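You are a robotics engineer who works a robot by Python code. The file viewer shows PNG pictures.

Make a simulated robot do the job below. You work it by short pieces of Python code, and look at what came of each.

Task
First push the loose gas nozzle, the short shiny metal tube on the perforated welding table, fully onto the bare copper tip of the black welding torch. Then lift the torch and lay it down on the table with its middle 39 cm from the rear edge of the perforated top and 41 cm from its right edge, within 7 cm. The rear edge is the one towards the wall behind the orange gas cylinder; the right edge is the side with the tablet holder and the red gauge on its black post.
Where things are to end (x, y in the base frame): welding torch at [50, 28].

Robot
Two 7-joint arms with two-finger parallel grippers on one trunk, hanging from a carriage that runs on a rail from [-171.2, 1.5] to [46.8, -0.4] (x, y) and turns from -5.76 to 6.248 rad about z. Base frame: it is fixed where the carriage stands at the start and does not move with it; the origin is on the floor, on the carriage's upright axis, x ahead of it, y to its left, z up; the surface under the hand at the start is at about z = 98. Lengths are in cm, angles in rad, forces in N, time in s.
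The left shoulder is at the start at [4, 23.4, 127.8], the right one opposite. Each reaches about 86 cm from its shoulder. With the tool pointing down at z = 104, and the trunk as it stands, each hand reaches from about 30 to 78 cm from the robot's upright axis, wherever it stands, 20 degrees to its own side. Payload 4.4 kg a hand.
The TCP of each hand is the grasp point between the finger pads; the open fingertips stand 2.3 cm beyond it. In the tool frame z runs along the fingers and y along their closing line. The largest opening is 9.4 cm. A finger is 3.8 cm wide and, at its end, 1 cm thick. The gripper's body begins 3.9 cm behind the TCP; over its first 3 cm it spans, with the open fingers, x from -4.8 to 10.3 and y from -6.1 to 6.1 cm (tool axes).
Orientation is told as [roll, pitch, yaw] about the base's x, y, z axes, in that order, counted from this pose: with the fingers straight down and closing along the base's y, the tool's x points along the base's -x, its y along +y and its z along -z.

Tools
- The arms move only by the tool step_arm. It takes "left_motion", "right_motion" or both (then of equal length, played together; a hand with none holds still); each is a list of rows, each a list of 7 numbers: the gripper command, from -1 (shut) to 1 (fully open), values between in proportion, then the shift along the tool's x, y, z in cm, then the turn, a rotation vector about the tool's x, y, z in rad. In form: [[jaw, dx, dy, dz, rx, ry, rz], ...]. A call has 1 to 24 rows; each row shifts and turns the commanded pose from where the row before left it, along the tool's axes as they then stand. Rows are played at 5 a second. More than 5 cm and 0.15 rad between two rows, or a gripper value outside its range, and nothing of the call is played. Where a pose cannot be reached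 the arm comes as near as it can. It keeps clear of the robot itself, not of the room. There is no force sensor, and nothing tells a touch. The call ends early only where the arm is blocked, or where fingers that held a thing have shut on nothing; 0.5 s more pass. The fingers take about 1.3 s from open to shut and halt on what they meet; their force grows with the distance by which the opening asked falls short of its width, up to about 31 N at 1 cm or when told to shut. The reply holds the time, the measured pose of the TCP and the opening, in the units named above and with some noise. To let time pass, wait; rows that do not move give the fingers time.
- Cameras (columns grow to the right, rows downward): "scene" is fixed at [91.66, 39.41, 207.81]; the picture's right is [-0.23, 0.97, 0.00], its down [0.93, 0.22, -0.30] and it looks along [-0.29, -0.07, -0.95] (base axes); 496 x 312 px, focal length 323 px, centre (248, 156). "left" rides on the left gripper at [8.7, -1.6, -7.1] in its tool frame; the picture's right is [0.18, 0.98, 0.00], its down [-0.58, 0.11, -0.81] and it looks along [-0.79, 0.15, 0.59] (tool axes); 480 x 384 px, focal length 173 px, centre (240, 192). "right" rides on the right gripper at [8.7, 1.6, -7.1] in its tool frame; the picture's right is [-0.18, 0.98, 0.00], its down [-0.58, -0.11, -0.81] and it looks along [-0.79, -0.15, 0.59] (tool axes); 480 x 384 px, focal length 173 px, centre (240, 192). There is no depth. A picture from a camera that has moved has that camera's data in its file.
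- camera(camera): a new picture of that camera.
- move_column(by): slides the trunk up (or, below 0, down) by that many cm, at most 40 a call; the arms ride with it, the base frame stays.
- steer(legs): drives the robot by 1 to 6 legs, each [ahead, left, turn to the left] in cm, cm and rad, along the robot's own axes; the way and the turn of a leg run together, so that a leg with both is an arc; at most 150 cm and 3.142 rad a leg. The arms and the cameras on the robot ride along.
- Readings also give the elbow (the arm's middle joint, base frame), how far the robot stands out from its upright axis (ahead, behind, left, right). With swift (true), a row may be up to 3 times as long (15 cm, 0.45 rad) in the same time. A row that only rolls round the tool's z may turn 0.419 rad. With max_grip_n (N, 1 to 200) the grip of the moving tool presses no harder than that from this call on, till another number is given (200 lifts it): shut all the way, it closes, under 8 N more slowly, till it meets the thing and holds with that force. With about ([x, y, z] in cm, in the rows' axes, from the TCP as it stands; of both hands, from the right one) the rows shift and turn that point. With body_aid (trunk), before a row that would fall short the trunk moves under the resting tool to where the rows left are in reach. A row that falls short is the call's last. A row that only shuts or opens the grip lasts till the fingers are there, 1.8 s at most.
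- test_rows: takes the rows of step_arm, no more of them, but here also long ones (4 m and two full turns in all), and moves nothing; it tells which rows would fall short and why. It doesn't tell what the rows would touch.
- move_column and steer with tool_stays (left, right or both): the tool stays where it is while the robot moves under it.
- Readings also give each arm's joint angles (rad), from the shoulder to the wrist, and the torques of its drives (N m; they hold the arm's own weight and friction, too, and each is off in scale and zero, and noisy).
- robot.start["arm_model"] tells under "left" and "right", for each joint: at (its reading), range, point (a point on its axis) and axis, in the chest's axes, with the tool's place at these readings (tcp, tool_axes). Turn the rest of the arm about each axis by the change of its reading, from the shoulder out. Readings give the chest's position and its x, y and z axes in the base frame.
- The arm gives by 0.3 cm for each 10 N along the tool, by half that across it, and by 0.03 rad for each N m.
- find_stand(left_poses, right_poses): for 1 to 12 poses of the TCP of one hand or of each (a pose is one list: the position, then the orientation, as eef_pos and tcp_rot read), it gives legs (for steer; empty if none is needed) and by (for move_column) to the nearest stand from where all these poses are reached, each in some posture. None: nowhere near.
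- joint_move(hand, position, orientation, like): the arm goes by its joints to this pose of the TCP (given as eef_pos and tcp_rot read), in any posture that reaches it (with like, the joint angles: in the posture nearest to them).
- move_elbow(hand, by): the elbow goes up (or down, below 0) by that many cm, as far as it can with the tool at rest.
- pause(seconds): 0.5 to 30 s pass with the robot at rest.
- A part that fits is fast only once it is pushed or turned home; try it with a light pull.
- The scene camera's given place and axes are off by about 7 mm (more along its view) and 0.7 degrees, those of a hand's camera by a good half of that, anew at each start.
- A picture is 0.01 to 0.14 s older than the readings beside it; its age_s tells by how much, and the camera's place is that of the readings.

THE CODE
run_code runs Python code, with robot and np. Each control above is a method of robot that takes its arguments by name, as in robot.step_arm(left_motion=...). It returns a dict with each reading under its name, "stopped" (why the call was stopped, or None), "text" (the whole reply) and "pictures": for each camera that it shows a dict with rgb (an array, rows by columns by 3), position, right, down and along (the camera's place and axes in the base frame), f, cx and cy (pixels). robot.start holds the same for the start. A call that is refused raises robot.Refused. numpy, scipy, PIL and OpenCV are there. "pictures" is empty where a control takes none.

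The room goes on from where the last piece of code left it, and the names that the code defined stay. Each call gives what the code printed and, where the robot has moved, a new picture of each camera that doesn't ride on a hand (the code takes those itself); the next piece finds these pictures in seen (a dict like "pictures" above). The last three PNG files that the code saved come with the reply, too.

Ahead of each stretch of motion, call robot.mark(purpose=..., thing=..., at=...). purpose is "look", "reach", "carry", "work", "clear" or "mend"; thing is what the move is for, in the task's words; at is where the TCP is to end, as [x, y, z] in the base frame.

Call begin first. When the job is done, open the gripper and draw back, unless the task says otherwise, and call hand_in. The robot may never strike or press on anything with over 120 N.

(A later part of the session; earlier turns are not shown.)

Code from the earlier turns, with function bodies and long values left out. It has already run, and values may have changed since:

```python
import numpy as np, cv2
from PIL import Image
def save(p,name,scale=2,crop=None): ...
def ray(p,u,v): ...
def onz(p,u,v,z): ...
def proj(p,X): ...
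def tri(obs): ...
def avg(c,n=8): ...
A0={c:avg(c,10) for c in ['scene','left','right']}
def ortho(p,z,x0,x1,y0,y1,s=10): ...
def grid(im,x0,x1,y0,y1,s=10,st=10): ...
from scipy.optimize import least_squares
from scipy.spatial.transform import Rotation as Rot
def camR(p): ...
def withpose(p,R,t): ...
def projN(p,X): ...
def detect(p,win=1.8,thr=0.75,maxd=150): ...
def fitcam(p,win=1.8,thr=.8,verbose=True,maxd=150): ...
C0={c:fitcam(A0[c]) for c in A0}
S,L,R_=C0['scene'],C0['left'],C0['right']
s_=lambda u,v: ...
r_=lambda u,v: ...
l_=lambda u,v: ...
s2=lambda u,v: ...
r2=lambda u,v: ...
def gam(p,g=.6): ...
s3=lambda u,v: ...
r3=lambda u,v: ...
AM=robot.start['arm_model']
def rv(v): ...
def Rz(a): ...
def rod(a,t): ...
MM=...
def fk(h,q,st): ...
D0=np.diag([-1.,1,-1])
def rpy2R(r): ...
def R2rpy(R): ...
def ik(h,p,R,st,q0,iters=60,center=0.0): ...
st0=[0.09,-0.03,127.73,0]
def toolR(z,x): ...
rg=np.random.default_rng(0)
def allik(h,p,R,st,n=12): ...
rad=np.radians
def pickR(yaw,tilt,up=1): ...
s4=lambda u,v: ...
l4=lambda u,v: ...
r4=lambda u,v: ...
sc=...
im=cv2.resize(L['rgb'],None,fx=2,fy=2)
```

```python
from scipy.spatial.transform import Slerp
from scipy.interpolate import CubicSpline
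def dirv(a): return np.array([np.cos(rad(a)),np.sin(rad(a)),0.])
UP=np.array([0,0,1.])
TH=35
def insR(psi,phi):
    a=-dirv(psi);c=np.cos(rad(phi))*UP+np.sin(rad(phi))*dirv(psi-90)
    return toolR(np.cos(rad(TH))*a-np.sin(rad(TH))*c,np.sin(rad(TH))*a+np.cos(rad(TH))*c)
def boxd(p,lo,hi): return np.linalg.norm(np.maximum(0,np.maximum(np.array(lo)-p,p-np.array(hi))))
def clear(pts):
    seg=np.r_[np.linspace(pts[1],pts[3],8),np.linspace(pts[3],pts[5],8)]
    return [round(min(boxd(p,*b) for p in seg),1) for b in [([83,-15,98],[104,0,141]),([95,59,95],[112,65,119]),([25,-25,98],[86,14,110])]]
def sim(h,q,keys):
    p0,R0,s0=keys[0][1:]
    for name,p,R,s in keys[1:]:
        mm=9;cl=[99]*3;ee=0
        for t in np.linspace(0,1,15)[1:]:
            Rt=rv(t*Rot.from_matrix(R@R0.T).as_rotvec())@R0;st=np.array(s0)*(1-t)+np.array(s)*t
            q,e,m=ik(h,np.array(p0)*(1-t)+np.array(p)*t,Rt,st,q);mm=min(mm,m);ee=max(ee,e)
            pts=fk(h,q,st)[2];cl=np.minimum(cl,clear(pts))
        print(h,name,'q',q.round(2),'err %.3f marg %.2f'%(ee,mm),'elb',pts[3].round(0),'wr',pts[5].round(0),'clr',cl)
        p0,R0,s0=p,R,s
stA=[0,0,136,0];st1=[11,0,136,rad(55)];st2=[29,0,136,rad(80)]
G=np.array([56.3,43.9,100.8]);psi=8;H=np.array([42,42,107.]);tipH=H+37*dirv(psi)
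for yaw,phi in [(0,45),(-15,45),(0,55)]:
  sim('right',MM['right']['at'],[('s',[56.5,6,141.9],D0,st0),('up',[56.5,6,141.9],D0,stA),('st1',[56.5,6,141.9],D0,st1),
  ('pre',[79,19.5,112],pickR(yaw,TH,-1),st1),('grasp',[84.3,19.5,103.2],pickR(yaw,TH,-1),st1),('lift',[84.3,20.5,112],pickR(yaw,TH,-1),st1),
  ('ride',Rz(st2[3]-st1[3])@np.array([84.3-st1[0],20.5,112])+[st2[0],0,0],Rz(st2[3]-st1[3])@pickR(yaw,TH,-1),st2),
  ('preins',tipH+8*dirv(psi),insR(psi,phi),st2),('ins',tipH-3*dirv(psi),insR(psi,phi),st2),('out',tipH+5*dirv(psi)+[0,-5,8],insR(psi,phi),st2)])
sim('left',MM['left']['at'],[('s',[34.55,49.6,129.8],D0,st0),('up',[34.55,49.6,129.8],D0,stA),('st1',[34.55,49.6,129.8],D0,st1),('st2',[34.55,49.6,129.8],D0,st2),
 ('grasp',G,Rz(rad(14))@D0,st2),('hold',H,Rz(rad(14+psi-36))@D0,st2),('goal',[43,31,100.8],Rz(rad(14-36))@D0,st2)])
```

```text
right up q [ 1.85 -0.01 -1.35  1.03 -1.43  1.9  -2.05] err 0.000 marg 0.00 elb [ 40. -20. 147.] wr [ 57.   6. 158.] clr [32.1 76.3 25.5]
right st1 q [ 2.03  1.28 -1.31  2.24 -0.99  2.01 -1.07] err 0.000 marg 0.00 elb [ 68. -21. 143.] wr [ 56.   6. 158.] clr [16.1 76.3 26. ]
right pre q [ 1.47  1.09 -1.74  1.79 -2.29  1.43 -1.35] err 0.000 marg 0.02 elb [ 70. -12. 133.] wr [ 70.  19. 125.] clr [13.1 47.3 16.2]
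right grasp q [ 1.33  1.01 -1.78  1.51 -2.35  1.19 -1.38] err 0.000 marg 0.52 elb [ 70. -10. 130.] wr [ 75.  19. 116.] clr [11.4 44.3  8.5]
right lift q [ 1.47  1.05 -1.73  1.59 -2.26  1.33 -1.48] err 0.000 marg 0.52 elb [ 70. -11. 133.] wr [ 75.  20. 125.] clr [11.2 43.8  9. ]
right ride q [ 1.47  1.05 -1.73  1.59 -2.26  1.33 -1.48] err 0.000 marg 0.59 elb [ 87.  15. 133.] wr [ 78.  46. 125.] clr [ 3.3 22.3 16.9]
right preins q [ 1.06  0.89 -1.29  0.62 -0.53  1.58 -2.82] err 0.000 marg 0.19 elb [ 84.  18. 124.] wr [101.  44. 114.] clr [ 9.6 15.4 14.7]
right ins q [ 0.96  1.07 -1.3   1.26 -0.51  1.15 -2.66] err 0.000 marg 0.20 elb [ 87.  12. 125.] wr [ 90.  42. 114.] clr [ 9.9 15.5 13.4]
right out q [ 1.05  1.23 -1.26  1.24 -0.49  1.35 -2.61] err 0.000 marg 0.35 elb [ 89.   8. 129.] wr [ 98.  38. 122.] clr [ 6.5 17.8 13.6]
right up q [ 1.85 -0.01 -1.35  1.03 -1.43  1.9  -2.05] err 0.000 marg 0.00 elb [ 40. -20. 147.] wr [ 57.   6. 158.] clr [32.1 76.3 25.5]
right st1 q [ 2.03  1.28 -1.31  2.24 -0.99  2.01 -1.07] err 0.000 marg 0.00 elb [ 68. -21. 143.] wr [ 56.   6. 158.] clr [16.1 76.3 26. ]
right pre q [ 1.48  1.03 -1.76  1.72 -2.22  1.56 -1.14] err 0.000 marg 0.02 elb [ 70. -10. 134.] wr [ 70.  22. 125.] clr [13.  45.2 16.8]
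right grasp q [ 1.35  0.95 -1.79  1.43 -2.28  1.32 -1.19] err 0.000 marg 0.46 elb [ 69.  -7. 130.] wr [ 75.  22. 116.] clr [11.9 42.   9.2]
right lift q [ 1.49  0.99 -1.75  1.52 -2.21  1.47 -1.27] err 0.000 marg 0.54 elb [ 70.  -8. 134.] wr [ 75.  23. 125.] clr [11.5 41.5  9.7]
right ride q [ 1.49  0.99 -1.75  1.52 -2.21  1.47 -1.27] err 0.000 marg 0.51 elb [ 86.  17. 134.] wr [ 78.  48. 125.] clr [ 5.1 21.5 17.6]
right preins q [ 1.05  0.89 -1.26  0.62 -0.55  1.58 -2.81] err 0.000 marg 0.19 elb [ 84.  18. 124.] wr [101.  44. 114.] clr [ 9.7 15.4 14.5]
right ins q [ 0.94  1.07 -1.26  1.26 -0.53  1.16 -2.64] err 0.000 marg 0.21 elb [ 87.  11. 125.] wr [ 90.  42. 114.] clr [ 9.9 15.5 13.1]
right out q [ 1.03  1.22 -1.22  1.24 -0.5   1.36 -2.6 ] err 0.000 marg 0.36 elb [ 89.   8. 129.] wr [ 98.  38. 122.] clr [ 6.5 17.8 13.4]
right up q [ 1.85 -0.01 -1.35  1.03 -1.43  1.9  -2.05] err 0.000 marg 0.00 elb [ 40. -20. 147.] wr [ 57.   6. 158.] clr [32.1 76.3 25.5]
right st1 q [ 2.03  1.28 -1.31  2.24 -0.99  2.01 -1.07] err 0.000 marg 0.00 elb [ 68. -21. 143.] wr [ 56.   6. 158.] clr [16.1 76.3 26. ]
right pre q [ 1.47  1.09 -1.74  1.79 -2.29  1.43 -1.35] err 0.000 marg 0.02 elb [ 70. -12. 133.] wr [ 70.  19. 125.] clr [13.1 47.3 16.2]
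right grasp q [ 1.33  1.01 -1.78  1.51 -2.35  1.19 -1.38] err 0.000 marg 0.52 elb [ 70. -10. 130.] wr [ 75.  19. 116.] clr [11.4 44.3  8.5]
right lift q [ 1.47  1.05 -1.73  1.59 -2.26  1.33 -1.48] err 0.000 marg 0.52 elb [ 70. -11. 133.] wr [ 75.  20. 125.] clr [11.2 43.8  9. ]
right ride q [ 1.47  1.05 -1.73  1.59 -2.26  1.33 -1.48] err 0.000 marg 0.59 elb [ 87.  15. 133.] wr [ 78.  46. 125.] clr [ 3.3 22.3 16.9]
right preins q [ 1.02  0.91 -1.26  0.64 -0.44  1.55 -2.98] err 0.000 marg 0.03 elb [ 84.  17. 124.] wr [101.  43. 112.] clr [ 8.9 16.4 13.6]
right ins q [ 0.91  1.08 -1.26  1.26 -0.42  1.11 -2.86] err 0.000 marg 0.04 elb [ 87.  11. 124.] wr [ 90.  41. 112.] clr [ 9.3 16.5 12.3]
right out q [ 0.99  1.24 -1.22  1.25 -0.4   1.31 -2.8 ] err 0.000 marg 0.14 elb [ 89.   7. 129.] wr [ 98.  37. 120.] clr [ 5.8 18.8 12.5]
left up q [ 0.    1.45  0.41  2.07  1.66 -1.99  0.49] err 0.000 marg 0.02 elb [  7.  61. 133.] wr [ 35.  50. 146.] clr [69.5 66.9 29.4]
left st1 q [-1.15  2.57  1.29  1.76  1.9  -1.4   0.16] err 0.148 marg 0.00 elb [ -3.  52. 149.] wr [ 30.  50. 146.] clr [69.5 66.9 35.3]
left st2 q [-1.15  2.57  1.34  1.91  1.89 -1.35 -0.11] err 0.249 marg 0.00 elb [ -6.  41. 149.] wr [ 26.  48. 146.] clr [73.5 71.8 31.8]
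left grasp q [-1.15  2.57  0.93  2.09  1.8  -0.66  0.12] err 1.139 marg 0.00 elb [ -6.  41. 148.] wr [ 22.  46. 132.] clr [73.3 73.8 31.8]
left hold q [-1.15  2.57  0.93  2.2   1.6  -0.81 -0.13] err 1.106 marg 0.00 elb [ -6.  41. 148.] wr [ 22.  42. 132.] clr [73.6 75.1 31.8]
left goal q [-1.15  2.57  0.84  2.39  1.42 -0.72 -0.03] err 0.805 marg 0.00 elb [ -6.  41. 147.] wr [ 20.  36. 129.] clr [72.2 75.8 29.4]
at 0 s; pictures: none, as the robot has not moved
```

```python
def udir(psi,pit): return np.cos(rad(pit))*dirv(psi)+np.sin(rad(pit))*UP
def insR(psi,pit,phi):
    a=-udir(psi,pit);c=np.cos(rad(phi))*udir(psi,pit+90)+np.sin(rad(phi))*dirv(psi-90)
    return toolR(np.cos(rad(TH))*a-np.sin(rad(TH))*c,np.sin(rad(TH))*a+np.cos(rad(TH))*c)
def holdQ(psi,pit): return rv(dirv(psi-90)*rad(pit))@Rz(rad(psi-36))
for st1,H,psi,pit,phi in [([20.5,0,136,rad(25)],[46,42,113],-22,38,45),([20.5,0,136,rad(25)],[46,42,113],-22,38,65),([19,0,136,rad(30)],[45,42,112],-20,35,60)]:
  H=np.array(H,float);u=udir(psi,pit);tipH=H+37*u;yaw=-5
  print(tipH, 'rear',H+holdQ(psi,pit)@(np.array([54.6,24.2,100.4])-G))
  RI=insR(psi,pit,phi)
  sim('right',MM['right']['at'],[('s',[56.5,6,141.9],D0,st0),('up',[56.5,6,141.9],D0,stA),('st1',Rz(st1[3])@[56.5,6,141.9]+[st1[0],0,0],Rz(st1[3])@D0,st1),
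  ('pre',[79,19.5,112],pickR(yaw,TH,-1),st1),('grasp',[84.3,19.5,103.2],pickR(yaw,TH,-1),st1),('lift',[84.3,20.5,112],pickR(yaw,TH,-1),st1),
  ('side',tipH+8*u-7*RI[:,1]*np.sign(RI[2,1]),RI,st1),('preins',tipH+7*u,RI,st1),('ins',tipH-3*u,RI,st1),('out',tipH-3*u-9*RI[:,2],RI,st1)])
  sim('left',MM['left']['at'],[('s',[34.55,49.6,129.8],D0,st0),('up',[34.55,49.6,129.8],D0,stA),('st1',Rz(st1[3])@[34.55,49.6,129.8]+[st1[0],0,0],Rz(st1[3])@D0,st1),
 ('grasp',G,Rz(rad(14))@D0,st1),('hold',H,holdQ(psi,pit)@Rz(rad(14))@D0,st1),('goal',[43,31,100.8],Rz(rad(14-45))@D0,st1)])
```

```text
[ 73.033  31.078 135.779] rear [ 31.167  31.881 104.709]
right up q [ 1.85 -0.01 -1.35  1.03 -1.43  1.9  -2.05] err 0.000 marg 0.00 elb [ 40. -20. 147.] wr [ 57.   6. 158.] clr [32.1 76.3 25.5]
right st1 q [ 1.85 -0.01 -1.35  1.03 -1.43  1.9  -2.05] err 0.000 marg 0.10 elb [ 65.  -1. 147.] wr [ 69.  29. 158.] clr [19.1 55.5 26. ]
right pre q [ 1.5   0.3  -1.78  1.55 -2.23  1.5  -1.27] err 0.000 marg 0.15 elb [ 71. -11. 133.] wr [ 70.  20. 125.] clr [12.4 46.6 16.5]
right grasp q [ 1.37  0.24 -1.83  1.25 -2.3   1.29 -1.36] err 0.000 marg 0.52 elb [ 69. -10. 128.] wr [ 75.  20. 116.] clr [11.6 43.5  8.4]
right lift q [ 1.5   0.26 -1.78  1.34 -2.21  1.4  -1.41] err 0.000 marg 0.57 elb [ 70. -10. 133.] wr [ 75.  21. 125.] clr [11.2 43.1  8.9]
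right side q [ 1.62  0.36 -1.22  1.19 -1.29  1.46 -2.04] err 0.000 marg 0.55 elb [ 71. -14. 139.] wr [ 83.  14. 150.] clr [ 6.6 43.9 18.5]
right preins q [ 1.7   0.18 -1.22  0.99 -1.29  1.47 -2.04] err 0.000 marg 0.53 elb [ 69.  -7. 142.] wr [ 82.  21. 153.] clr [ 7.4 53.3 26. ]
right ins q [ 1.6   0.19 -1.28  1.28 -1.38  1.32 -1.82] err 0.000 marg 0.54 elb [ 70.  -8. 138.] wr [ 74.  23. 147.] clr [11.  49.9 26. ]
right out q [ 1.7   0.27 -1.21  1.28 -1.29  1.44 -1.84] err 0.000 marg 0.57 elb [ 70. -11. 142.] wr [ 76.  19. 155.] clr [11.7 50.4 26. ]
left up q [ 0.    1.45  0.41  2.07  1.66 -1.99  0.49] err 0.000 marg 0.02 elb [  7.  61. 133.] wr [ 35.  50. 146.] clr [69.5 66.9 29.4]
left st1 q [-0.    1.45  0.41  2.07  1.66 -1.98  0.49] err 0.000 marg 0.00 elb [  1.  58. 133.] wr [ 31.  60. 146.] clr [70.2 67.  29.5]
left grasp q [-1.15  2.57  0.45  1.86  1.75 -0.6   0.8 ] err 0.177 marg 0.00 elb [ 34.  53. 146.] wr [ 53.  45. 121.] clr [54.7 44.3 29.5]
left hold q [-0.81  2.13  0.23  2.33  0.64 -0.27  0.59] err 0.131 marg 0.00 elb [ 16.  59. 148.] wr [ 37.  46. 126.] clr [54.3 45.2 29.5]
left goal q [-1.15  2.57  0.44  2.34  1.14 -0.65  0.79] err 0.171 marg 0.00 elb [ 34.  53. 146.] wr [ 42.  35. 121.] clr [54.  58.8 23.2]
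[ 73.033  31.078 135.779] rear [ 31.167  31.881 104.709]
right up q [ 1.85 -0.01 -1.35  1.03 -1.43  1.9  -2.05] err 0.000 marg 0.00 elb [ 40. -20. 147.] wr [ 57.   6. 158.] clr [32.1 76.3 25.5]
right st1 q [ 1.85 -0.01 -1.35  1.03 -1.43  1.9  -2.05] err 0.000 marg 0.10 elb [ 65.  -1. 147.] wr [ 69.  29. 158.] clr [19.1 55.5 26. ]
right pre q [ 1.5   0.3  -1.78  1.55 -2.23  1.5  -1.27] err 0.000 marg 0.15 elb [ 71. -11. 133.] wr [ 70.  20. 125.] clr [12.4 46.6 16.5]
right grasp q [ 1.37  0.24 -1.83  1.25 -2.3   1.29 -1.36] err 0.000 marg 0.52 elb [ 69. -10. 128.] wr [ 75.  20. 116.] clr [11.6 43.5  8.4]
right lift q [ 1.5   0.26 -1.78  1.34 -2.21  1.4  -1.41] err 0.000 marg 0.57 elb [ 70. -10. 133.] wr [ 75.  21. 125.] clr [11.2 43.1  8.9]
right side q [ 1.55  0.36 -1.17  1.14 -1.22  1.32 -2.42] err 0.000 marg 0.58 elb [ 71. -14. 137.] wr [ 86.  14. 147.] clr [ 4.3 44.  18.4]
right preins q [ 1.63  0.25 -1.18  1.08 -1.22  1.32 -2.34] err 0.000 marg 0.58 elb [ 70. -10. 139.] wr [ 82.  18. 151.] clr [ 4.7 53.6 26. ]
right ins q [ 1.54  0.25 -1.25  1.35 -1.33  1.14 -2.14] err 0.000 marg 0.65 elb [ 70. -10. 136.] wr [ 75.  21. 145.] clr [ 8.7 50.1 25.9]
right out q [ 1.61  0.37 -1.18  1.4  -1.24  1.26 -2.15] err 0.000 marg 0.66 elb [ 71. -14. 139.] wr [ 78.  15. 151.] clr [ 9.6 50.6 26. ]
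left up q [ 0.    1.45  0.41  2.07  1.66 -1.99  0.49] err 0.000 marg 0.02 elb [  7.  61. 133.] wr [ 35.  50. 146.] clr [69.5 66.9 29.4]
left st1 q [-0.    1.45  0.41  2.07  1.66 -1.98  0.49] err 0.000 marg 0.00 elb [  1.  58. 133.] wr [ 31.  60. 146.] clr [70.2 67.  29.5]
left grasp q [-1.15  2.57  0.45  1.86  1.75 -0.6   0.8 ] err 0.177 marg 0.00 elb [ 34.  53. 146.] wr [ 53.  45. 121.] clr [54.7 44.3 29.5]
left hold q [-0.81  2.13  0.23  2.33  0.64 -0.27  0.59] err 0.131 marg 0.00 elb [ 16.  59. 148.] wr [ 37.  46. 126.] clr [54.3 45.2 29.5]
left goal q [-1.15  2.57  0.44  2.34  1.14 -0.65  0.79] err 0.171 marg 0.00 elb [ 34.  53. 146.] wr [ 42.  35. 121.] clr [54.  58.8 23.2]
[ 73.481  31.634 133.222] rear [ 30.134  31.513 104.242]
right up q [ 1.85 -0.01 -1.35  1.03 -1.43  1.9  -2.05] err 0.000 marg 0.00 elb [ 40. -20. 147.] wr [ 57.   6. 158.] clr [32.1 76.3 25.5]
right st1 q [ 1.85 -0.01 -1.35  1.03 -1.43  1.9  -2.05] err 0.000 marg 0.10 elb [ 63.   3. 147.] wr [ 65.  33. 158.] clr [20.8 55.6 26. ]
right pre q [ 1.5   0.42 -1.77  1.59 -2.24  1.51 -1.26] err 0.000 marg 0.15 elb [ 71. -11. 133.] wr [ 70.  20. 125.] clr [12.  46.6 16.5]
right grasp q [ 1.37  0.36 -1.82  1.3  -2.31  1.29 -1.34] err 0.000 marg 0.51 elb [ 70. -10. 128.] wr [ 75.  20. 116.] clr [11.3 43.5  8.4]
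right lift q [ 1.5   0.39 -1.77  1.39 -2.22  1.41 -1.4 ] err 0.000 marg 0.56 elb [ 71. -10. 133.] wr [ 75.  21. 125.] clr [10.9 43.1  9. ]
right side q [ 1.52  0.46 -1.19  1.13 -1.19  1.33 -2.4 ] err 0.000 marg 0.60 elb [ 71. -13. 135.] wr [ 87.  15. 144.] clr [ 4.  43.9 18.2]
right preins q [ 1.6   0.34 -1.2   1.06 -1.19  1.34 -2.32] err 0.000 marg 0.61 elb [ 70.  -9. 138.] wr [ 84.  19. 149.] clr [ 4.3 50.8 25.5]
right ins q [ 1.51  0.35 -1.26  1.35 -1.29  1.15 -2.12] err 0.000 marg 0.68 elb [ 71.  -9. 135.] wr [ 76.  22. 143.] clr [ 7.9 47.8 24.7]
right out q [ 1.59  0.47 -1.2   1.38 -1.21  1.27 -2.14] err 0.000 marg 0.73 elb [ 71. -13. 138.] wr [ 79.  16. 149.] clr [ 8.5 48.3 25. ]
left up q [ 0.    1.45  0.41  2.07  1.66 -1.99  0.49] err 0.000 marg 0.02 elb [  7.  61. 133.] wr [ 35.  50. 146.] clr [69.5 66.9 29.4]
left st1 q [-0.03  1.46  0.43  2.07  1.66 -1.98  0.49] err 0.000 marg 0.00 elb [ -6.  56. 133.] wr [ 24.  60. 146.] clr [70.6 67.4 30.8]
left grasp q [-1.15  2.57  0.54  1.86  1.76 -0.65  0.74] err 0.305 marg 0.00 elb [ 28.  54. 147.] wr [ 49.  46. 123.] clr [57.5 47.2 30.8]
left hold q [-0.98  2.26  0.42  2.26  0.79 -0.31  0.52] err 0.259 marg 0.00 elb [ 16.  58. 147.] wr [ 36.  45. 125.] clr [57.  48.2 30.8]
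left goal q [-1.15  2.57  0.53  2.29  1.27 -0.67  0.6 ] err 0.248 marg 0.00 elb [ 28.  54. 147.] wr [ 40.  36. 122.] clr [56.3 59.5 25.1]
at 0 s; pictures: none, as the robot has not moved
```

```python
def clear(pts):
    seg=np.r_[np.linspace(pts[1],pts[3],12),np.linspace(pts[3],pts[5],12)]
    d=[round(min(boxd(p,*b) for p in seg),1) for b in [([84,-16,98],[104,-4,141]),([90,-14,98],[99,-1,138]),([95,59,95],[112,65,119]),([25,-25,98],[86,14,110])]]
    return [min(d[:2])]+d[2:]
def path(keys,n=None,v=2.6,w=0.09,ease=.25):
    """keys: [(p,R,jaw),...] incl. start; smooth path, returns n poses after the start"""
    ps=np.array([k[0] for k in keys],float);Rs=[k[1] for k in keys];js=[k[2] for k in keys]
    rs=np.array([Rot.from_matrix(R@Rs[0].T).as_rotvec() for R in Rs])
    d=[max(np.linalg.norm(ps[i+1]-ps[i])/v,Rot.from_matrix(Rs[i+1]@Rs[i].T).magnitude()/w,1e-3) for i in range(len(keys)-1)]
    s=np.r_[0,np.cumsum(d)]
    if n is None: n=max(2,int(np.ceil(s[-1]/(1-ease))))
    t=(np.arange(n)+.5)/n;vel=np.minimum(1,np.minimum(t,1-t)/ease) if ease else np.ones(n)
    ss=np.cumsum(vel)/vel.sum()*s[-1]
    from scipy.interpolate import PchipInterpolator as PC
    fp,fr=PC(s,ps),PC(s,rs)
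    return [(fp(x),rv(fr(x))@Rs[0],float(np.interp(x,s,js))) for x in ss]
def rows(p0,R0,poses):
    out=[];p0=np.array(p0,float)
    for p,R,j in poses:
        out.append([float(np.clip(j,-1,1))]+[float(a) for a in np.r_[R0.T@(p-p0),Rot.from_matrix(R0.T@R).as_rotvec()]]);p0,R0=p,R
    return out
def rel(st,p,R):
    Q=Rz(-st[3]);return Q@(np.array(p,float)-st[:3])+[0,0,127.73],Q@R
st1=[18.5,0,135,rad(27)];H=np.array([45,44,113.]);psi,pit,phi=-20,40,40
u=udir(psi,pit);tipH=H+37*u;RI=insR(psi,pit,phi)
kl=[(np.array([34.55,49.63,129.76]),D0,1),(*rel(st1,G+[0,0,10],Rz(rad(14))@D0),1),(*rel(st1,G,Rz(rad(14))@D0),1),(*rel(st1,H,holdQ(psi,pit)@Rz(rad(14))@D0),1),(*rel(st1,[43,31,100.8],Rz(rad(14-45))@D0),1)]
print(robot.test_rows(left_motion=rows(*kl[0][:2],kl[1:])))
kr=[(np.array([56.46,6.04,141.9]),D0,1)]+[(*rel(st1,p,R),1) for p,R in [([79,19.5,112],pickR(0,TH,-1)),([84.3,19.5,103.2],pickR(0,TH,-1)),([84.3,19.5,112],pickR(0,TH,-1)),(tipH+9*u,RI),(tipH-4*u,RI)]]
print(robot.test_rows(right_motion=rows(*kr[0][:2],kr[1:])))
yaw=0
sim('right',MM['right']['at'],[('s',[56.5,6,141.9],D0,st0),('up',[56.5,6,141.9],D0,stA),('st1',Rz(st1[3])@[56.5,6,141.9]+[st1[0],0,0],Rz(st1[3])@D0,st1),
  ('pre',[79,19.5,112],pickR(yaw,TH,-1),st1),('grasp',[84.3,19.5,103.2],pickR(yaw,TH,-1),st1),('lift',[84.3,20.5,112],pickR(yaw,TH,-1),st1),
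  ('side',tipH+8*u-5*RI[:,1]*np.sign(RI[2,1]),RI,st1),('preins',tipH+7*u,RI,st1),('ins',tipH-3*u,RI,st1),('out',tipH-3*u-9*RI[:,2],RI,st1)])
```

```text
{'stopped': None, 'text': 'left hand would fall short: row 1, 2, 3, 4 (row 1: joint 1, 2 at its end (1 is at the shoulder); short by 1.0 cm and 0.0 rad; another posture of the arm reaches the last pose; with body_aid the robot looks for a place from which the rows are in reach)', 'left hand would fall short': 'row 1, 2, 3, 4 (row 1: joint 1, 2 at its end (1 is at the shoulder); short by 1.0 cm and 0.0 rad; another posture of the arm reaches the last pose; with body_aid the robot looks for a place from which the rows are in reach)', 'pictures': {}}
{'stopped': None, 'text': 'every row is in reach', 'every row is in reach': '', 'pictures': {}}
right up q [ 1.85 -0.01 -1.35  1.03 -1.43  1.9  -2.05] err 0.000 marg 0.00 elb [ 40. -20. 147.] wr [ 57.   6. 158.] clr [33.9 76.3 25.5]
right st1 q [ 1.87 -0.02 -1.34  1.   -1.43  1.91 -2.06] err 0.000 marg 0.09 elb [ 63.   1. 147.] wr [ 66.  31. 158.] clr [22.7 56.1 25. ]
right pre q [ 1.51  0.38 -1.76  1.56 -2.24  1.45 -1.37] err 0.000 marg 0.14 elb [ 70. -12. 132.] wr [ 70.  19. 125.] clr [14.4 47.3 16.1]
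right grasp q [ 1.38  0.32 -1.8   1.27 -2.31  1.24 -1.46] err 0.000 marg 0.55 elb [ 69. -11. 127.] wr [ 75.  19. 116.] clr [13.8 44.3  7.9]
right lift q [ 1.5   0.33 -1.75  1.35 -2.21  1.35 -1.52] err 0.000 marg 0.56 elb [ 69. -11. 132.] wr [ 75.  20. 125.] clr [13.2 43.8  8.5]
right side q [ 1.71  0.21 -1.21  0.95 -1.33  1.56 -2.04] err 0.000 marg 0.44 elb [ 68.  -7. 141.] wr [ 81.  20. 153.] clr [12.2 44.2 18.5]
right preins q [ 1.77  0.05 -1.22  0.73 -1.33  1.58 -2.09] err 0.000 marg 0.43 elb [ 65.  -2. 143.] wr [ 80.  25. 155.] clr [14.2 52.  25. ]
right ins q [ 1.65  0.11 -1.27  1.1  -1.39  1.42 -1.83] err 0.000 marg 0.44 elb [ 66.  -3. 139.] wr [ 73.  28. 149.] clr [17.4 48.7 25. ]
right out q [ 1.76  0.16 -1.21  1.08 -1.32  1.54 -1.85] err 0.000 marg 0.46 elb [ 67.  -5. 143.] wr [ 74.  23. 157.] clr [16.8 49.2 25. ]
at 0 s; pictures: scene
```

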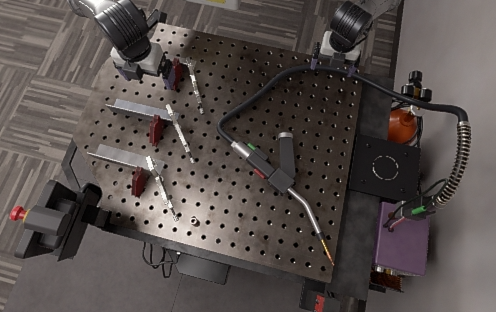

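```python
RG=Rz(rad(14))@D0
for via in ([35,48,112],[36,44,110],[35,52,112],[38,46,116]):
    k2=[kl[0],(np.array(via,float),D0,1)]+kl[1:]
    print(via,Rz(st1[3])@(np.array(via)-[0,0,127.73])+st1[:3],robot.test_rows(left_motion=rows(*kl[0][:2],k2[1:]))['text'])
PG=G+[-2,1,14]
for q0 in ([1.2,.9,-1.2,1.7,1.8,-1.4,0.3],[1.5,.9,-1.6,1.7,1.4,-1.3,0.3],[.9,.9,-.8,1.7,1.8,-1.4,0.3],[1.7,.9,-1.9,1.7,1.2,-1.2,0.3]):
    q,e,m=ik('left',PG,RG,st1,q0)
    print(q,e,m,fk('left',q,st1)[2][3])
    for t in np.linspace(0,1,6):
        f=fk('left',MM['left']['at']*(1-t)+q*t,st1);print('    ',f[0].round(0),f[2][3].round(0),R2rpy(f[1]))
    sim('left',q,[('s',PG,RG,st1),('grasp',G,RG,st1),('hold',H,holdQ(psi,pit)@RG,st1),('goal',[43,31,100.8],Rz(rad(14-45))@D0,st1)])
```

```text
[35, 48, 112] [ 27.894  58.658 119.27 ] every row is in reach
[36, 44, 110] [ 30.601  55.548 117.27 ] left hand would fall short: row 2, 3, 4, 5 (row 2: joint 1, 2 at its end (1 is at the shoulder); short by 0.9 cm and 0.0 rad; another posture of the arm reaches the last pose; with body_aid the robot looks for a place from which the rows are in reach)
[35, 52, 112] [ 26.078  62.222 119.27 ] every row is in reach
[38, 46, 116] [ 31.475  58.238 123.27 ] left hand would fall short: row 2, 3, 4, 5 (row 2: joint 1, 2 at its end (1 is at the shoulder); short by 0.9 cm and 0.0 rad; another posture of the arm reaches the last pose; with body_aid the robot looks for a place from which the rows are in reach)
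[ 1.366  0.822 -1.403  1.805  1.439 -1.619  0.74 ] 3.603660955973254e-05 0.38843730777871177 [ 24.211  57.653 129.843]
     [ 27.  60. 137.] [ -3.  57. 140.] [-0.    -0.     0.471]
     [ 29.  61. 129.] [ -2.  58. 134.] [-0.136  0.019  0.565]
     [ 34.  60. 123.] [  2.  58. 128.] [-0.227  0.049  0.564]
     [ 41.  56. 118.] [  9.  59. 126.] [-0.246  0.062  0.489]
     [ 49.  50. 116.] [ 17.  59. 126.] [-0.173  0.044  0.373]
     [ 54.  45. 115.] [ 24.  58. 130.] [ 0.    -0.     0.244]
left grasp q [ 1.17  0.72 -1.5   1.63  1.26 -1.4   0.7 ] err 0.000 marg 0.40 elb [ 26.  55. 124.] wr [ 56.  44. 117.] clr [55.3 41.5 29.3]
left hold q [ 1.17  1.33 -1.45  2.26  1.21 -0.74 -0.2 ] err 0.000 marg 0.25 elb [  5.  60. 131.] wr [ 35.  48. 125.] clr [56.1 43.1 29.4]
left goal q [ 1.1   0.8  -1.63  2.21  1.07 -1.46  0.44] err 0.000 marg 0.20 elb [ 23.  56. 122.] wr [ 43.  31. 117.] clr [53.9 59.1 18.4]
[ 1.516  0.829 -1.608  1.805  1.516 -1.504  0.751] 4.595501105131523e-06 0.5035979304456162 [ 24.397  57.925 133.349]
     [ 27.  60. 137.] [ -3.  57. 140.] [-0.    -0.     0.471]
     [ 29.  61. 129.] [ -2.  58. 134.] [-0.157  0.017  0.562]
     [ 35.  59. 122.] [  2.  59. 129.] [-0.262  0.046  0.553]
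     [ 43.  54. 118.] [  9.  59. 127.] [-0.283  0.057  0.47 ]
     [ 49.  49. 116.] [ 17.  59. 128.] [-0.197  0.04   0.355]
     [ 54.  45. 115.] [ 24.  58. 133.] [0.    0.    0.244]
left grasp q [ 1.31  0.71 -1.7   1.63  1.35 -1.29  0.73] err 0.000 marg 0.52 elb [ 27.  56. 127.] wr [ 56.  44. 117.] clr [55.3 41.5 29.5]
left hold q [ 1.38  1.33 -1.68  2.26  1.21 -0.69 -0.17] err 0.000 marg 0.25 elb [  6.  60. 132.] wr [ 35.  48. 125.] clr [56.1 43.1 29.6]
left goal q [ 1.26  0.78 -1.81  2.21  1.11 -1.35  0.5 ] err 0.000 marg 0.20 elb [ 25.  57. 126.] wr [ 43.  31. 117.] clr [53.9 59.1 18.4]
[ 1.173  0.781 -1.134  1.805  1.329 -1.775  0.711] 9.72494281062331e-07 0.2322516145154767 [ 24.326  56.581 125.128]
     [ 27.  60. 137.] [ -3.  57. 140.] [-0.    -0.     0.471]
     [ 28.  62. 130.] [ -2.  58. 133.] [-0.113  0.021  0.566]
     [ 33.  61. 123.] [  2.  58. 128.] [-0.188  0.054  0.571]
     [ 40.  57. 118.] [  8.  58. 124.] [-0.204  0.068  0.503]
     [ 48.  51. 115.] [ 16.  58. 123.] [-0.145  0.05   0.387]
     [ 54.  45. 115.] [ 24.  57. 125.] [ 0.    -0.     0.244]
left grasp q [ 1.    0.69 -1.24  1.63  1.14 -1.54  0.64] err 0.000 marg 0.25 elb [ 25.  54. 119.] wr [ 56.  44. 117.] clr [55.3 41.5 28.6]
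left hold q [ 0.9   1.31 -1.14  2.26  1.21 -0.81 -0.24] err 0.000 marg 0.25 elb [  5.  59. 128.] wr [ 35.  48. 125.] clr [56.1 43.1 28.8]
left goal q [ 0.89  0.79 -1.38  2.21  1.02 -1.6   0.35] err 0.000 marg 0.20 elb [ 20.  55. 118.] wr [ 43.  31. 117.] clr [53.9 59.1 18.4]
[ 1.654  0.817 -1.798  1.805  1.588 -1.396  0.753] 1.8659830683397084e-05 0.6112672890979609 [ 24.773  57.786 136.604]
     [ 27.  60. 137.] [ -3.  57. 140.] [-0.    -0.     0.471]
     [ 29.  61. 129.] [ -2.  58. 134.] [-0.18   0.015  0.557]
     [ 36.  58. 122.] [  3.  59. 129.] [-0.301  0.043  0.537]
     [ 44.  53. 118.] [ 10.  59. 127.] [-0.323  0.053  0.446]
     [ 50.  47. 116.] [ 18.  59. 130.] [-0.222  0.038  0.333]
     [ 54.  45. 115.] [ 25.  58. 137.] [-0.     0.     0.244]
left grasp q [ 1.43  0.69 -1.88  1.63  1.43 -1.18  0.75] err 0.000 marg 0.63 elb [ 29.  56. 130.] wr [ 56.  44. 117.] clr [55.3 41.5 29.7]
left hold q [ 1.58  1.32 -1.9   2.26  1.2  -0.64 -0.14] err 0.000 marg 0.25 elb [  6.  60. 134.] wr [ 35.  48. 125.] clr [56.1 43.1 29.7]
left goal q [ 1.41  0.75 -1.99  2.21  1.14 -1.23  0.55] err 0.000 marg 0.20 elb [ 27.  57. 129.] wr [ 43.  31. 117.] clr [53.9 59.1 18.4]
at 0 s; pictures: scene
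```

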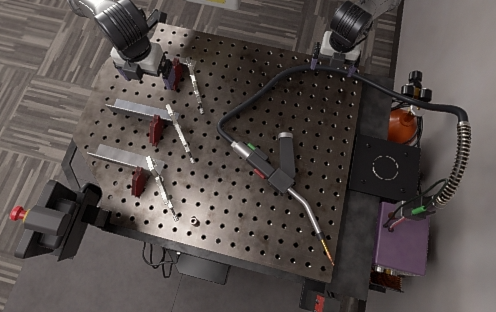

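```python
robot.mark(purpose="reach",thing="gas nozzle",at=[84.3,19.5,103.2])
r=robot.move_column(by=7,tool_stays='both');print(r['text'])
if r['stopped'] is None:
    r=robot.steer(legs=[[18.2,-4.4,0.471]]);print(r['text'])
```

```text
time_s: 1.8
left_eef_pos: [34.53, 49.63, 129.73]
left_tcp_rot: [0.0, 0.001, 0.0]
left_gripper_width: 9.38
left_joint angles: [0.016, 1.478, 0.403, 2.054, 1.688, -1.983, 0.489]
left_joint torques: [6.33, 14.99, 9.61, -0.34, 0.1, -0.07, 0.37]
left_elbow: [7.05, 60.83, 132.4]
right_eef_pos: [56.45, 6.01, 141.85]
right_tcp_rot: [-0.001, 0.001, 0.0]
right_gripper_width: 9.41
right_joint angles: [1.874, -0.026, -1.342, 0.997, -1.424, 1.915, -2.058]
right_joint torques: [25.35, 3.08, 7.78, -1.08, -0.32, 0.17, 0.06]
right_elbow: [39.4, -19.51, 146.46]
trunk travel left (down, up): [-48.5, 28.5]
robot x, y, heading: [0.2, 0.15, -0.002]
stands out: [61.7, 9.4, 67.9, 29.4]
chest position: [-0.0, -0.04, 134.58]
chest axes: [[1.0, 0.0, 0.0], [0.0, 1.0, 0.0], [0.0, 0.0, 1.0]]
time_s: 3.8
left_eef_pos: [26.95, 59.76, 129.72]
left_tcp_rot: [0.001, 0.0, 0.465]
left_gripper_width: 9.38
left_joint angles: [0.016, 1.48, 0.403, 2.053, 1.688, -1.983, 0.489]
left_joint torques: [6.24, 15.4, 9.06, -0.17, 0.02, 0.04, 0.39]
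left_elbow: [-2.86, 57.46, 132.69]
right_eef_pos: [65.96, 30.47, 141.78]
right_tcp_rot: [0.0, 0.0, 0.463]
right_gripper_width: 9.41
right_joint angles: [1.874, -0.028, -1.34, 0.995, -1.424, 1.916, -2.058]
right_joint torques: [24.37, 3.11, 7.75, -0.51, -0.33, 0.04, 0.1]
right_elbow: [62.44, 0.28, 146.56]
trunk travel left (down, up): [-48.4, 28.6]
robot x, y, heading: [18.64, -0.25, 0.462]
stands out: [61.7, 9.4, 67.9, 29.4]
chest position: [18.22, -0.18, 134.72]
chest axes: [[0.8942, 0.4477, 0.0001], [-0.4477, 0.8942, -0.0002], [-0.0001, 0.0002, 1.0]]
at 4 s; pictures: scene
```

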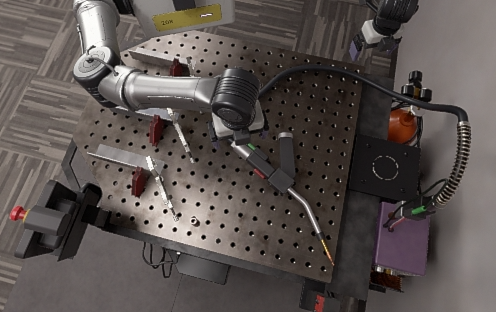

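```python
LOG={'left':[],'right':[]}
def pose(r,h): return np.array(r[h+'_eef_pos'],float),rpy2R(r[h+'_tcp_rot'])
for h in LOG: LOG[h].append(dict(raw=A0[h],fit=C0[h],tcp=pose(robot.start,h)))
def look(h,r,**k):
    a=avg(h,10)
    try: f=fitcam(a,**k)
    except Exception as e: print('fit failed',e);f=None
    LOG[h].append(dict(raw=a,fit=f,tcp=pose(r,h)));return f if f is not None else a
L1=look('left',r);R1=look('right',r)
save(L1,'l.png',2);save(R1,'r.png',2)
CMD={h:[*pose(r,h),1.] for h in LOG}
def brief(r):
    print('stopped:',r['stopped'],'t',r['time_s'],'chest',r['chest position'])
    for h in ('left','right'):
        print(h,r[h+'_eef_pos'],r[h+'_tcp_rot'],'w',r[h+'_gripper_width'],'elb',r[h+'_elbow'],'\n   q',r[h+'_joint angles'],'tau',r[h+'_joint torques'])
        p,R=pose(r,h);print('   err',p-CMD[h][0],Rot.from_matrix(R@CMD[h][1].T).as_rotvec())
def go(left=None,right=None,n=None,test=False,v=2.6,w=.09,ease=.25,**kw):
    ks={h:[tuple(CMD[h])]+k for h,k in (('left',left),('right',right)) if k}
    if n is None: n=min(24,max(len(path(k,None,v,w,ease)) for k in ks.values()))
    a={h+'_motion':rows(CMD[h][0],CMD[h][1],path(k,n,v,w,ease)) for h,k in ks.items()}
    t=robot.test_rows(**a)['text']
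    if test or 'every row is in reach' not in t:
        print(n,t);return None
    r=robot.step_arm(**a,**kw)
    for h,k in ks.items(): CMD[h]=[np.array(k[-1][0],float),k[-1][1],k[-1][2]]
    brief(r);return r
jaw=lambda w:2*w/9.4-1
RP=pickR(0,TH,-1);NZ=np.array([84.35,19.5,103.2])
robot.mark(purpose="reach",thing="gas nozzle",at=NZ.tolist())
r=go(right=[(NZ-10*RP[:,2],RP,jaw(5))])
R2=look('right',r);save(R2,'r2.png',2)
```

```text
55 med res 0.12 dpos [ 0.082 -0.329  0.215] drot deg [-0.264 -0.151  0.533]
63 med res 0.1 dpos [-0.603 -0.534  0.341] drot deg [ 0.079 -0.062  0.33 ]
stopped: None t 7.7 chest [18.26, -0.18, 134.68]
left [26.96, 59.77, 129.73] [0.001, 0.0, 0.465] w 9.38 elb [-2.86, 57.46, 132.69] 
   q [0.016, 1.482, 0.403, 2.053, 1.689, -1.983, 0.489] tau [6.71, 14.74, 9.16, -0.09, 0.02, 0.05, 0.33]
   err [0.01 0.01 0.01] [0. 0. 0.]
right [78.54, 19.72, 111.41] [0.001, -0.613, 0.001] w 5.02 elb [69.07, -11.59, 134.71] 
   q [1.6, 0.335, -1.901, 1.546, -2.159, 1.361, -1.309] tau [24.68, 0.22, 8.79, -0.48, -0.78, 0.2, 0.14]
   err [-0.074  0.22   0.018] [ 0.001 -0.002  0.002]
12 med res 0.14 dpos [-0.311 -0.093 -0.16 ] drot deg [0.244 0.093 0.388]
at 8 s; pictures: scene, l.png, r.png, r2.png
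```

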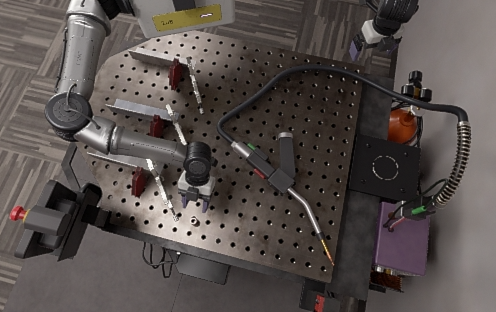

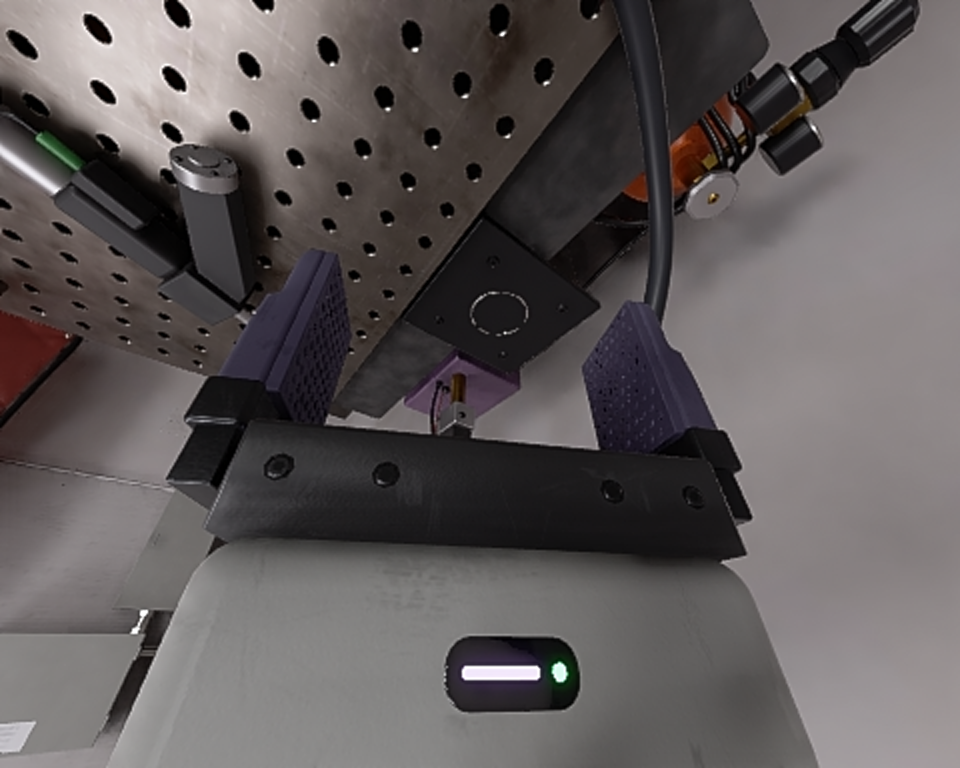

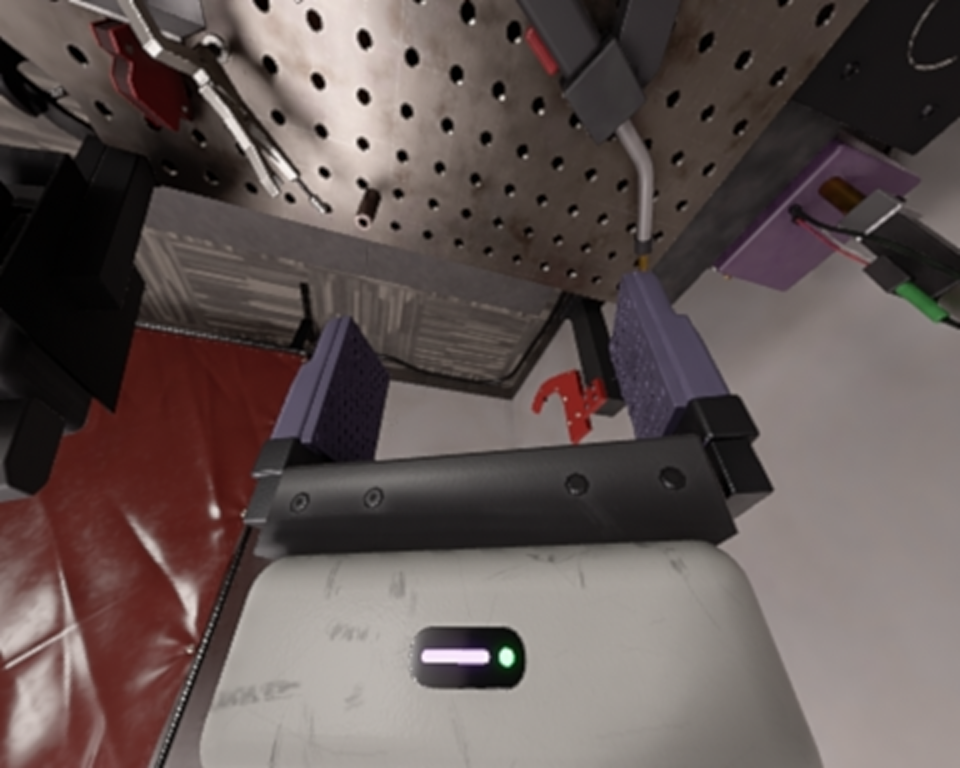

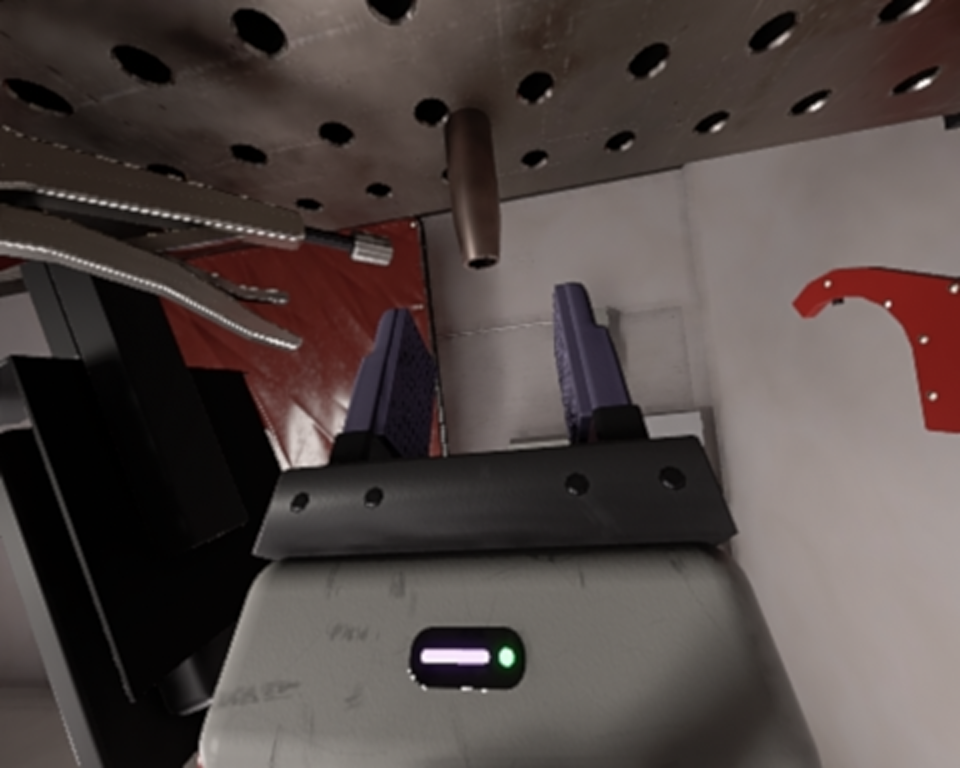

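```python
def nominal(h):
    Rs=[];ts=[]
    for e in LOG[h]:
        p,R=e['tcp'];Rs.append(R.T@camR(e['raw']));ts.append(R.T@(e['raw']['position']-p))
    print(h,np.array(ts))
    return Rot.from_matrix(np.array(Rs)).mean().as_matrix(),np.mean(ts,0)
NOM={h:nominal(h) for h in LOG}
def calib():
    def model(x,h,e):
        o=4 if h=='left' else 10
        p,R=e['tcp'];Rc=R@rv(x[o:o+3])@NOM[h][0];tc=p+R@(NOM[h][1]+x[o+3:o+6])
        Q=Rz(x[3]);c=np.array([60,30,98.])
        return Q@Rc,Q@(tc-c)+c+x[:3]
    def f(x):
        out=[x[4:7]/.006,x[7:10]/.3,x[10:13]/.006,x[13:16]/.3,x[:3]/2,x[3:4]/.05]
        for h in LOG:
            for e in LOG[h]:
                if e['fit'] is None: continue
                Rc,tc=model(x,h,e)
                out+=[(tc-e['fit']['position'])/.08,Rot.from_matrix(Rc@camR(e['fit']).T).as_rotvec()/.002]
        return np.concatenate(out)
    s=least_squares(f,np.zeros(16));sd=np.sqrt(np.diag(np.linalg.inv(s.jac.T@s.jac)))
    print('base->table',s.x[:4],sd[:4]);print('L',s.x[4:10],sd[4:10]);print('R',s.x[10:],sd[10:]);print(s.fun[16:].reshape(-1,6).round(1))
    return s.x
XC=calib()
print(tri([s2(452,337),r2(707,457),(R1,363.5/2,221.5/2),(R2,482/2,263/2)]))
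save(gam(R2,.7),'r2.png',12,(205,45,270,140))
```

```text
left [[ 8.637 -1.61  -7.151]
 [ 8.794 -1.645 -7.142]]
right [[ 8.837  1.603 -6.933]
 [ 8.686  1.586 -7.07 ]
 [ 8.826  1.558 -7.124]]
base->table [ 0.154 -0.217  0.204  0.006] [0.104 0.156 0.136 0.002]
L [ 0.004 -0.001 -0.002 -0.062  0.121  0.039] [0.001 0.001 0.003 0.127 0.138 0.143]
R [-0.002  0.     0.001  0.672  0.116 -0.084] [0.001 0.001 0.002 0.109 0.153 0.135]
[[-0.1 -0.7  0.6 -0.3  0.4 -0.4]
 [-0.2  0.6 -0.6  0.6 -0.1  0.2]
 [-0.1 -1.2  0.9  0.1  0.2 -0. ]
 [ 0.4  0.7 -1.   0.   1.5 -0.6]
 [ 0.   0.7  0.1 -1.1 -1.6  0.1]]
(array([ 84.31,  19.52, 105.24]), [array([ 0.2, -0.2]), array([-0.1, -0.1]), array([-0.2,  0.5]), array([ 0.2, -0.4])])
at 8 s; pictures: r2.png
```

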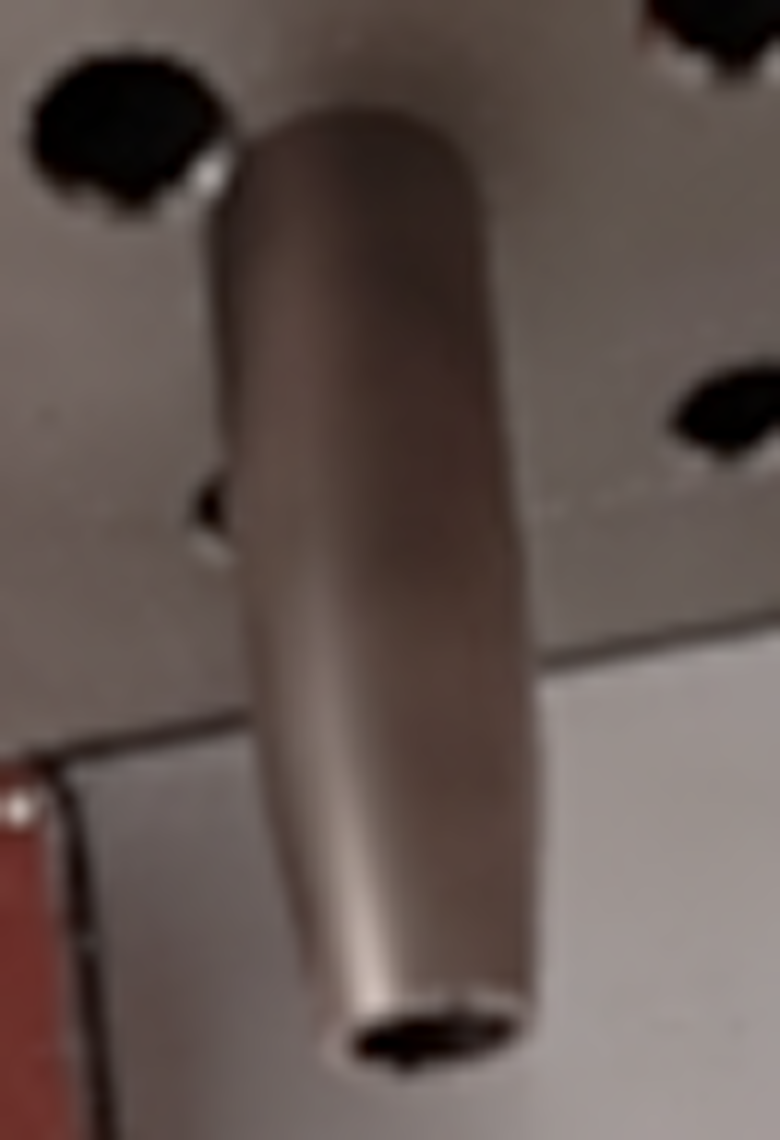

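```python
q_=lambda u,v:(R2,205+u/12,45+v/12)
def line_ray(p,u,v,X,a):
    o,d=ray(p,u,v);n=np.cross(d,a);n/=np.linalg.norm(n)
    t=np.linalg.lstsq(np.stack([a,-d],1),o-X,rcond=None)[0]
    return (o-X)@n,t[0]
for uv in [(208,240),(220,400),(240,600),(250,730),(262,800),(290,920),(318,1050),(484,205),(505,400),(527,580),(537,690),(543,770),(540,900),(535,1020)]:
    print(uv,np.round(line_ray(*q_(*uv),np.array([84.32,19.52,98]),UP),2))
print(onz(*q_(345,105),98))
def circ(X,a,r,n=60):
    e1=np.cross(a,[.3,.5,.81]);e1/=np.linalg.norm(e1);e2=np.cross(a,e1);t=np.linspace(0,2*np.pi,n)
    return X+r*(np.outer(np.cos(t),e1)+np.outer(np.sin(t),e2))
def overlay(p,name,scale,crop,curves,g=.7):
    im=gam(p,g)['rgb'][crop[1]:crop[3],crop[0]:crop[2]]
    im=cv2.resize(np.ascontiguousarray(im),None,fx=scale,fy=scale,interpolation=cv2.INTER_CUBIC)
    for C,col in curves:
        uv=(projN(p,C)-crop[:2])*scale-.5
        cv2.polylines(im,[np.round(uv*16).astype(np.int32)],False,col,1,cv2.LINE_AA,4)
    Image.fromarray(im).save(name)
NB=np.array([84.32,19.52,98])
overlay(R2,'r2.png',10,(205,45,270,140),[(circ(NB+UP*h,UP,r_),(0,255,0)) for h,r_ in [(0,1.1),(5,1.1),(7.22,.8)]]+[(circ(np.array([83,18,98.]),UP,.8),(255,0,0))])
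```

```text
(208, 240) [1.18 0.15]
(220, 400) [1.23 1.56]
(240, 600) [1.24 3.33]
(250, 730) [1.28 4.47]
(262, 800) [1.25 5.08]
(290, 920) [1.12 6.14]
(318, 1050) [1.01 7.28]
(484, 205) [-1.22  0.2 ]
(505, 400) [-1.21  1.92]
(527, 580) [-1.22  3.5 ]
(537, 690) [-1.19  4.46]
(543, 770) [-1.17  5.15]
(540, 900) [-1.02  6.25]
(535, 1020) [-0.86  7.26]
[83.253 19.744 98.   ]
at 8 s; pictures: r2.png
```

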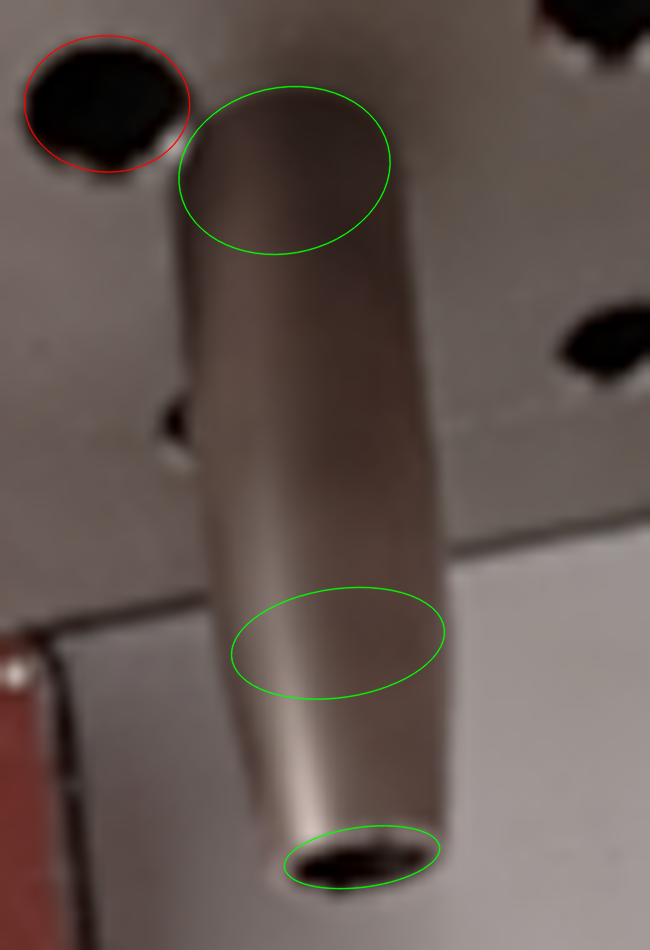

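```python
print(tri([(R1,277/2,195/2),(R2,300/2,346/2),r2(262,535)]))
print(tri([(R1,329/2,211/2),(R2,391/2,254/2),r2(418,485)]))
c0=np.array([60,30,98.])
def T2B(X): return Rz(-XC[3])@(np.array(X,float)-c0-XC[:3])+c0
def B2T(X): return Rz(XC[3])@(np.array(X,float)-c0)+c0+XC[:3]
def HE(h):
    o=4 if h=='left' else 10
    return rv(XC[o:o+3])@NOM[h][0],NOM[h][1]+XC[o+3:o+6]
print(T2B(NB),HE('right'))
# fingers in tool frame
Rt=withpose(R2,*HE('right'))
def ony(p,u,v,y):
    o,d=ray(p,u,v);return o+d*(y-o[1])/d[1]
save(gam(R2,.6),'r2.png',6,(160,130,330,240))
print('rail ends',[onz(Rt,u/2,v/2,-3.9) for u,v in [(283,470),(697,437)]])
```

```text
(array([ 81.65,  10.73, 108.76]), [array([0.1, 0.6]), array([-0.9, -0.1]), array([ 0.1, -0.3])])
(array([ 85.3 ,  14.46, 103.47]), [array([-1.4,  0.5]), array([ 0.9, -0.8]), array([ 0.6, -0.6])])
[84.1   19.585 97.796] (array([[-0.185, -0.582, -0.792],
       [ 0.983, -0.111, -0.148],
       [-0.002, -0.806,  0.592]]), array([ 9.455,  1.698, -7.126]))
rail ends [array([ 2.629, -4.354, -3.9  ]), array([ 2.566,  4.821, -3.9  ])]
at 8 s; pictures: r2.png
```

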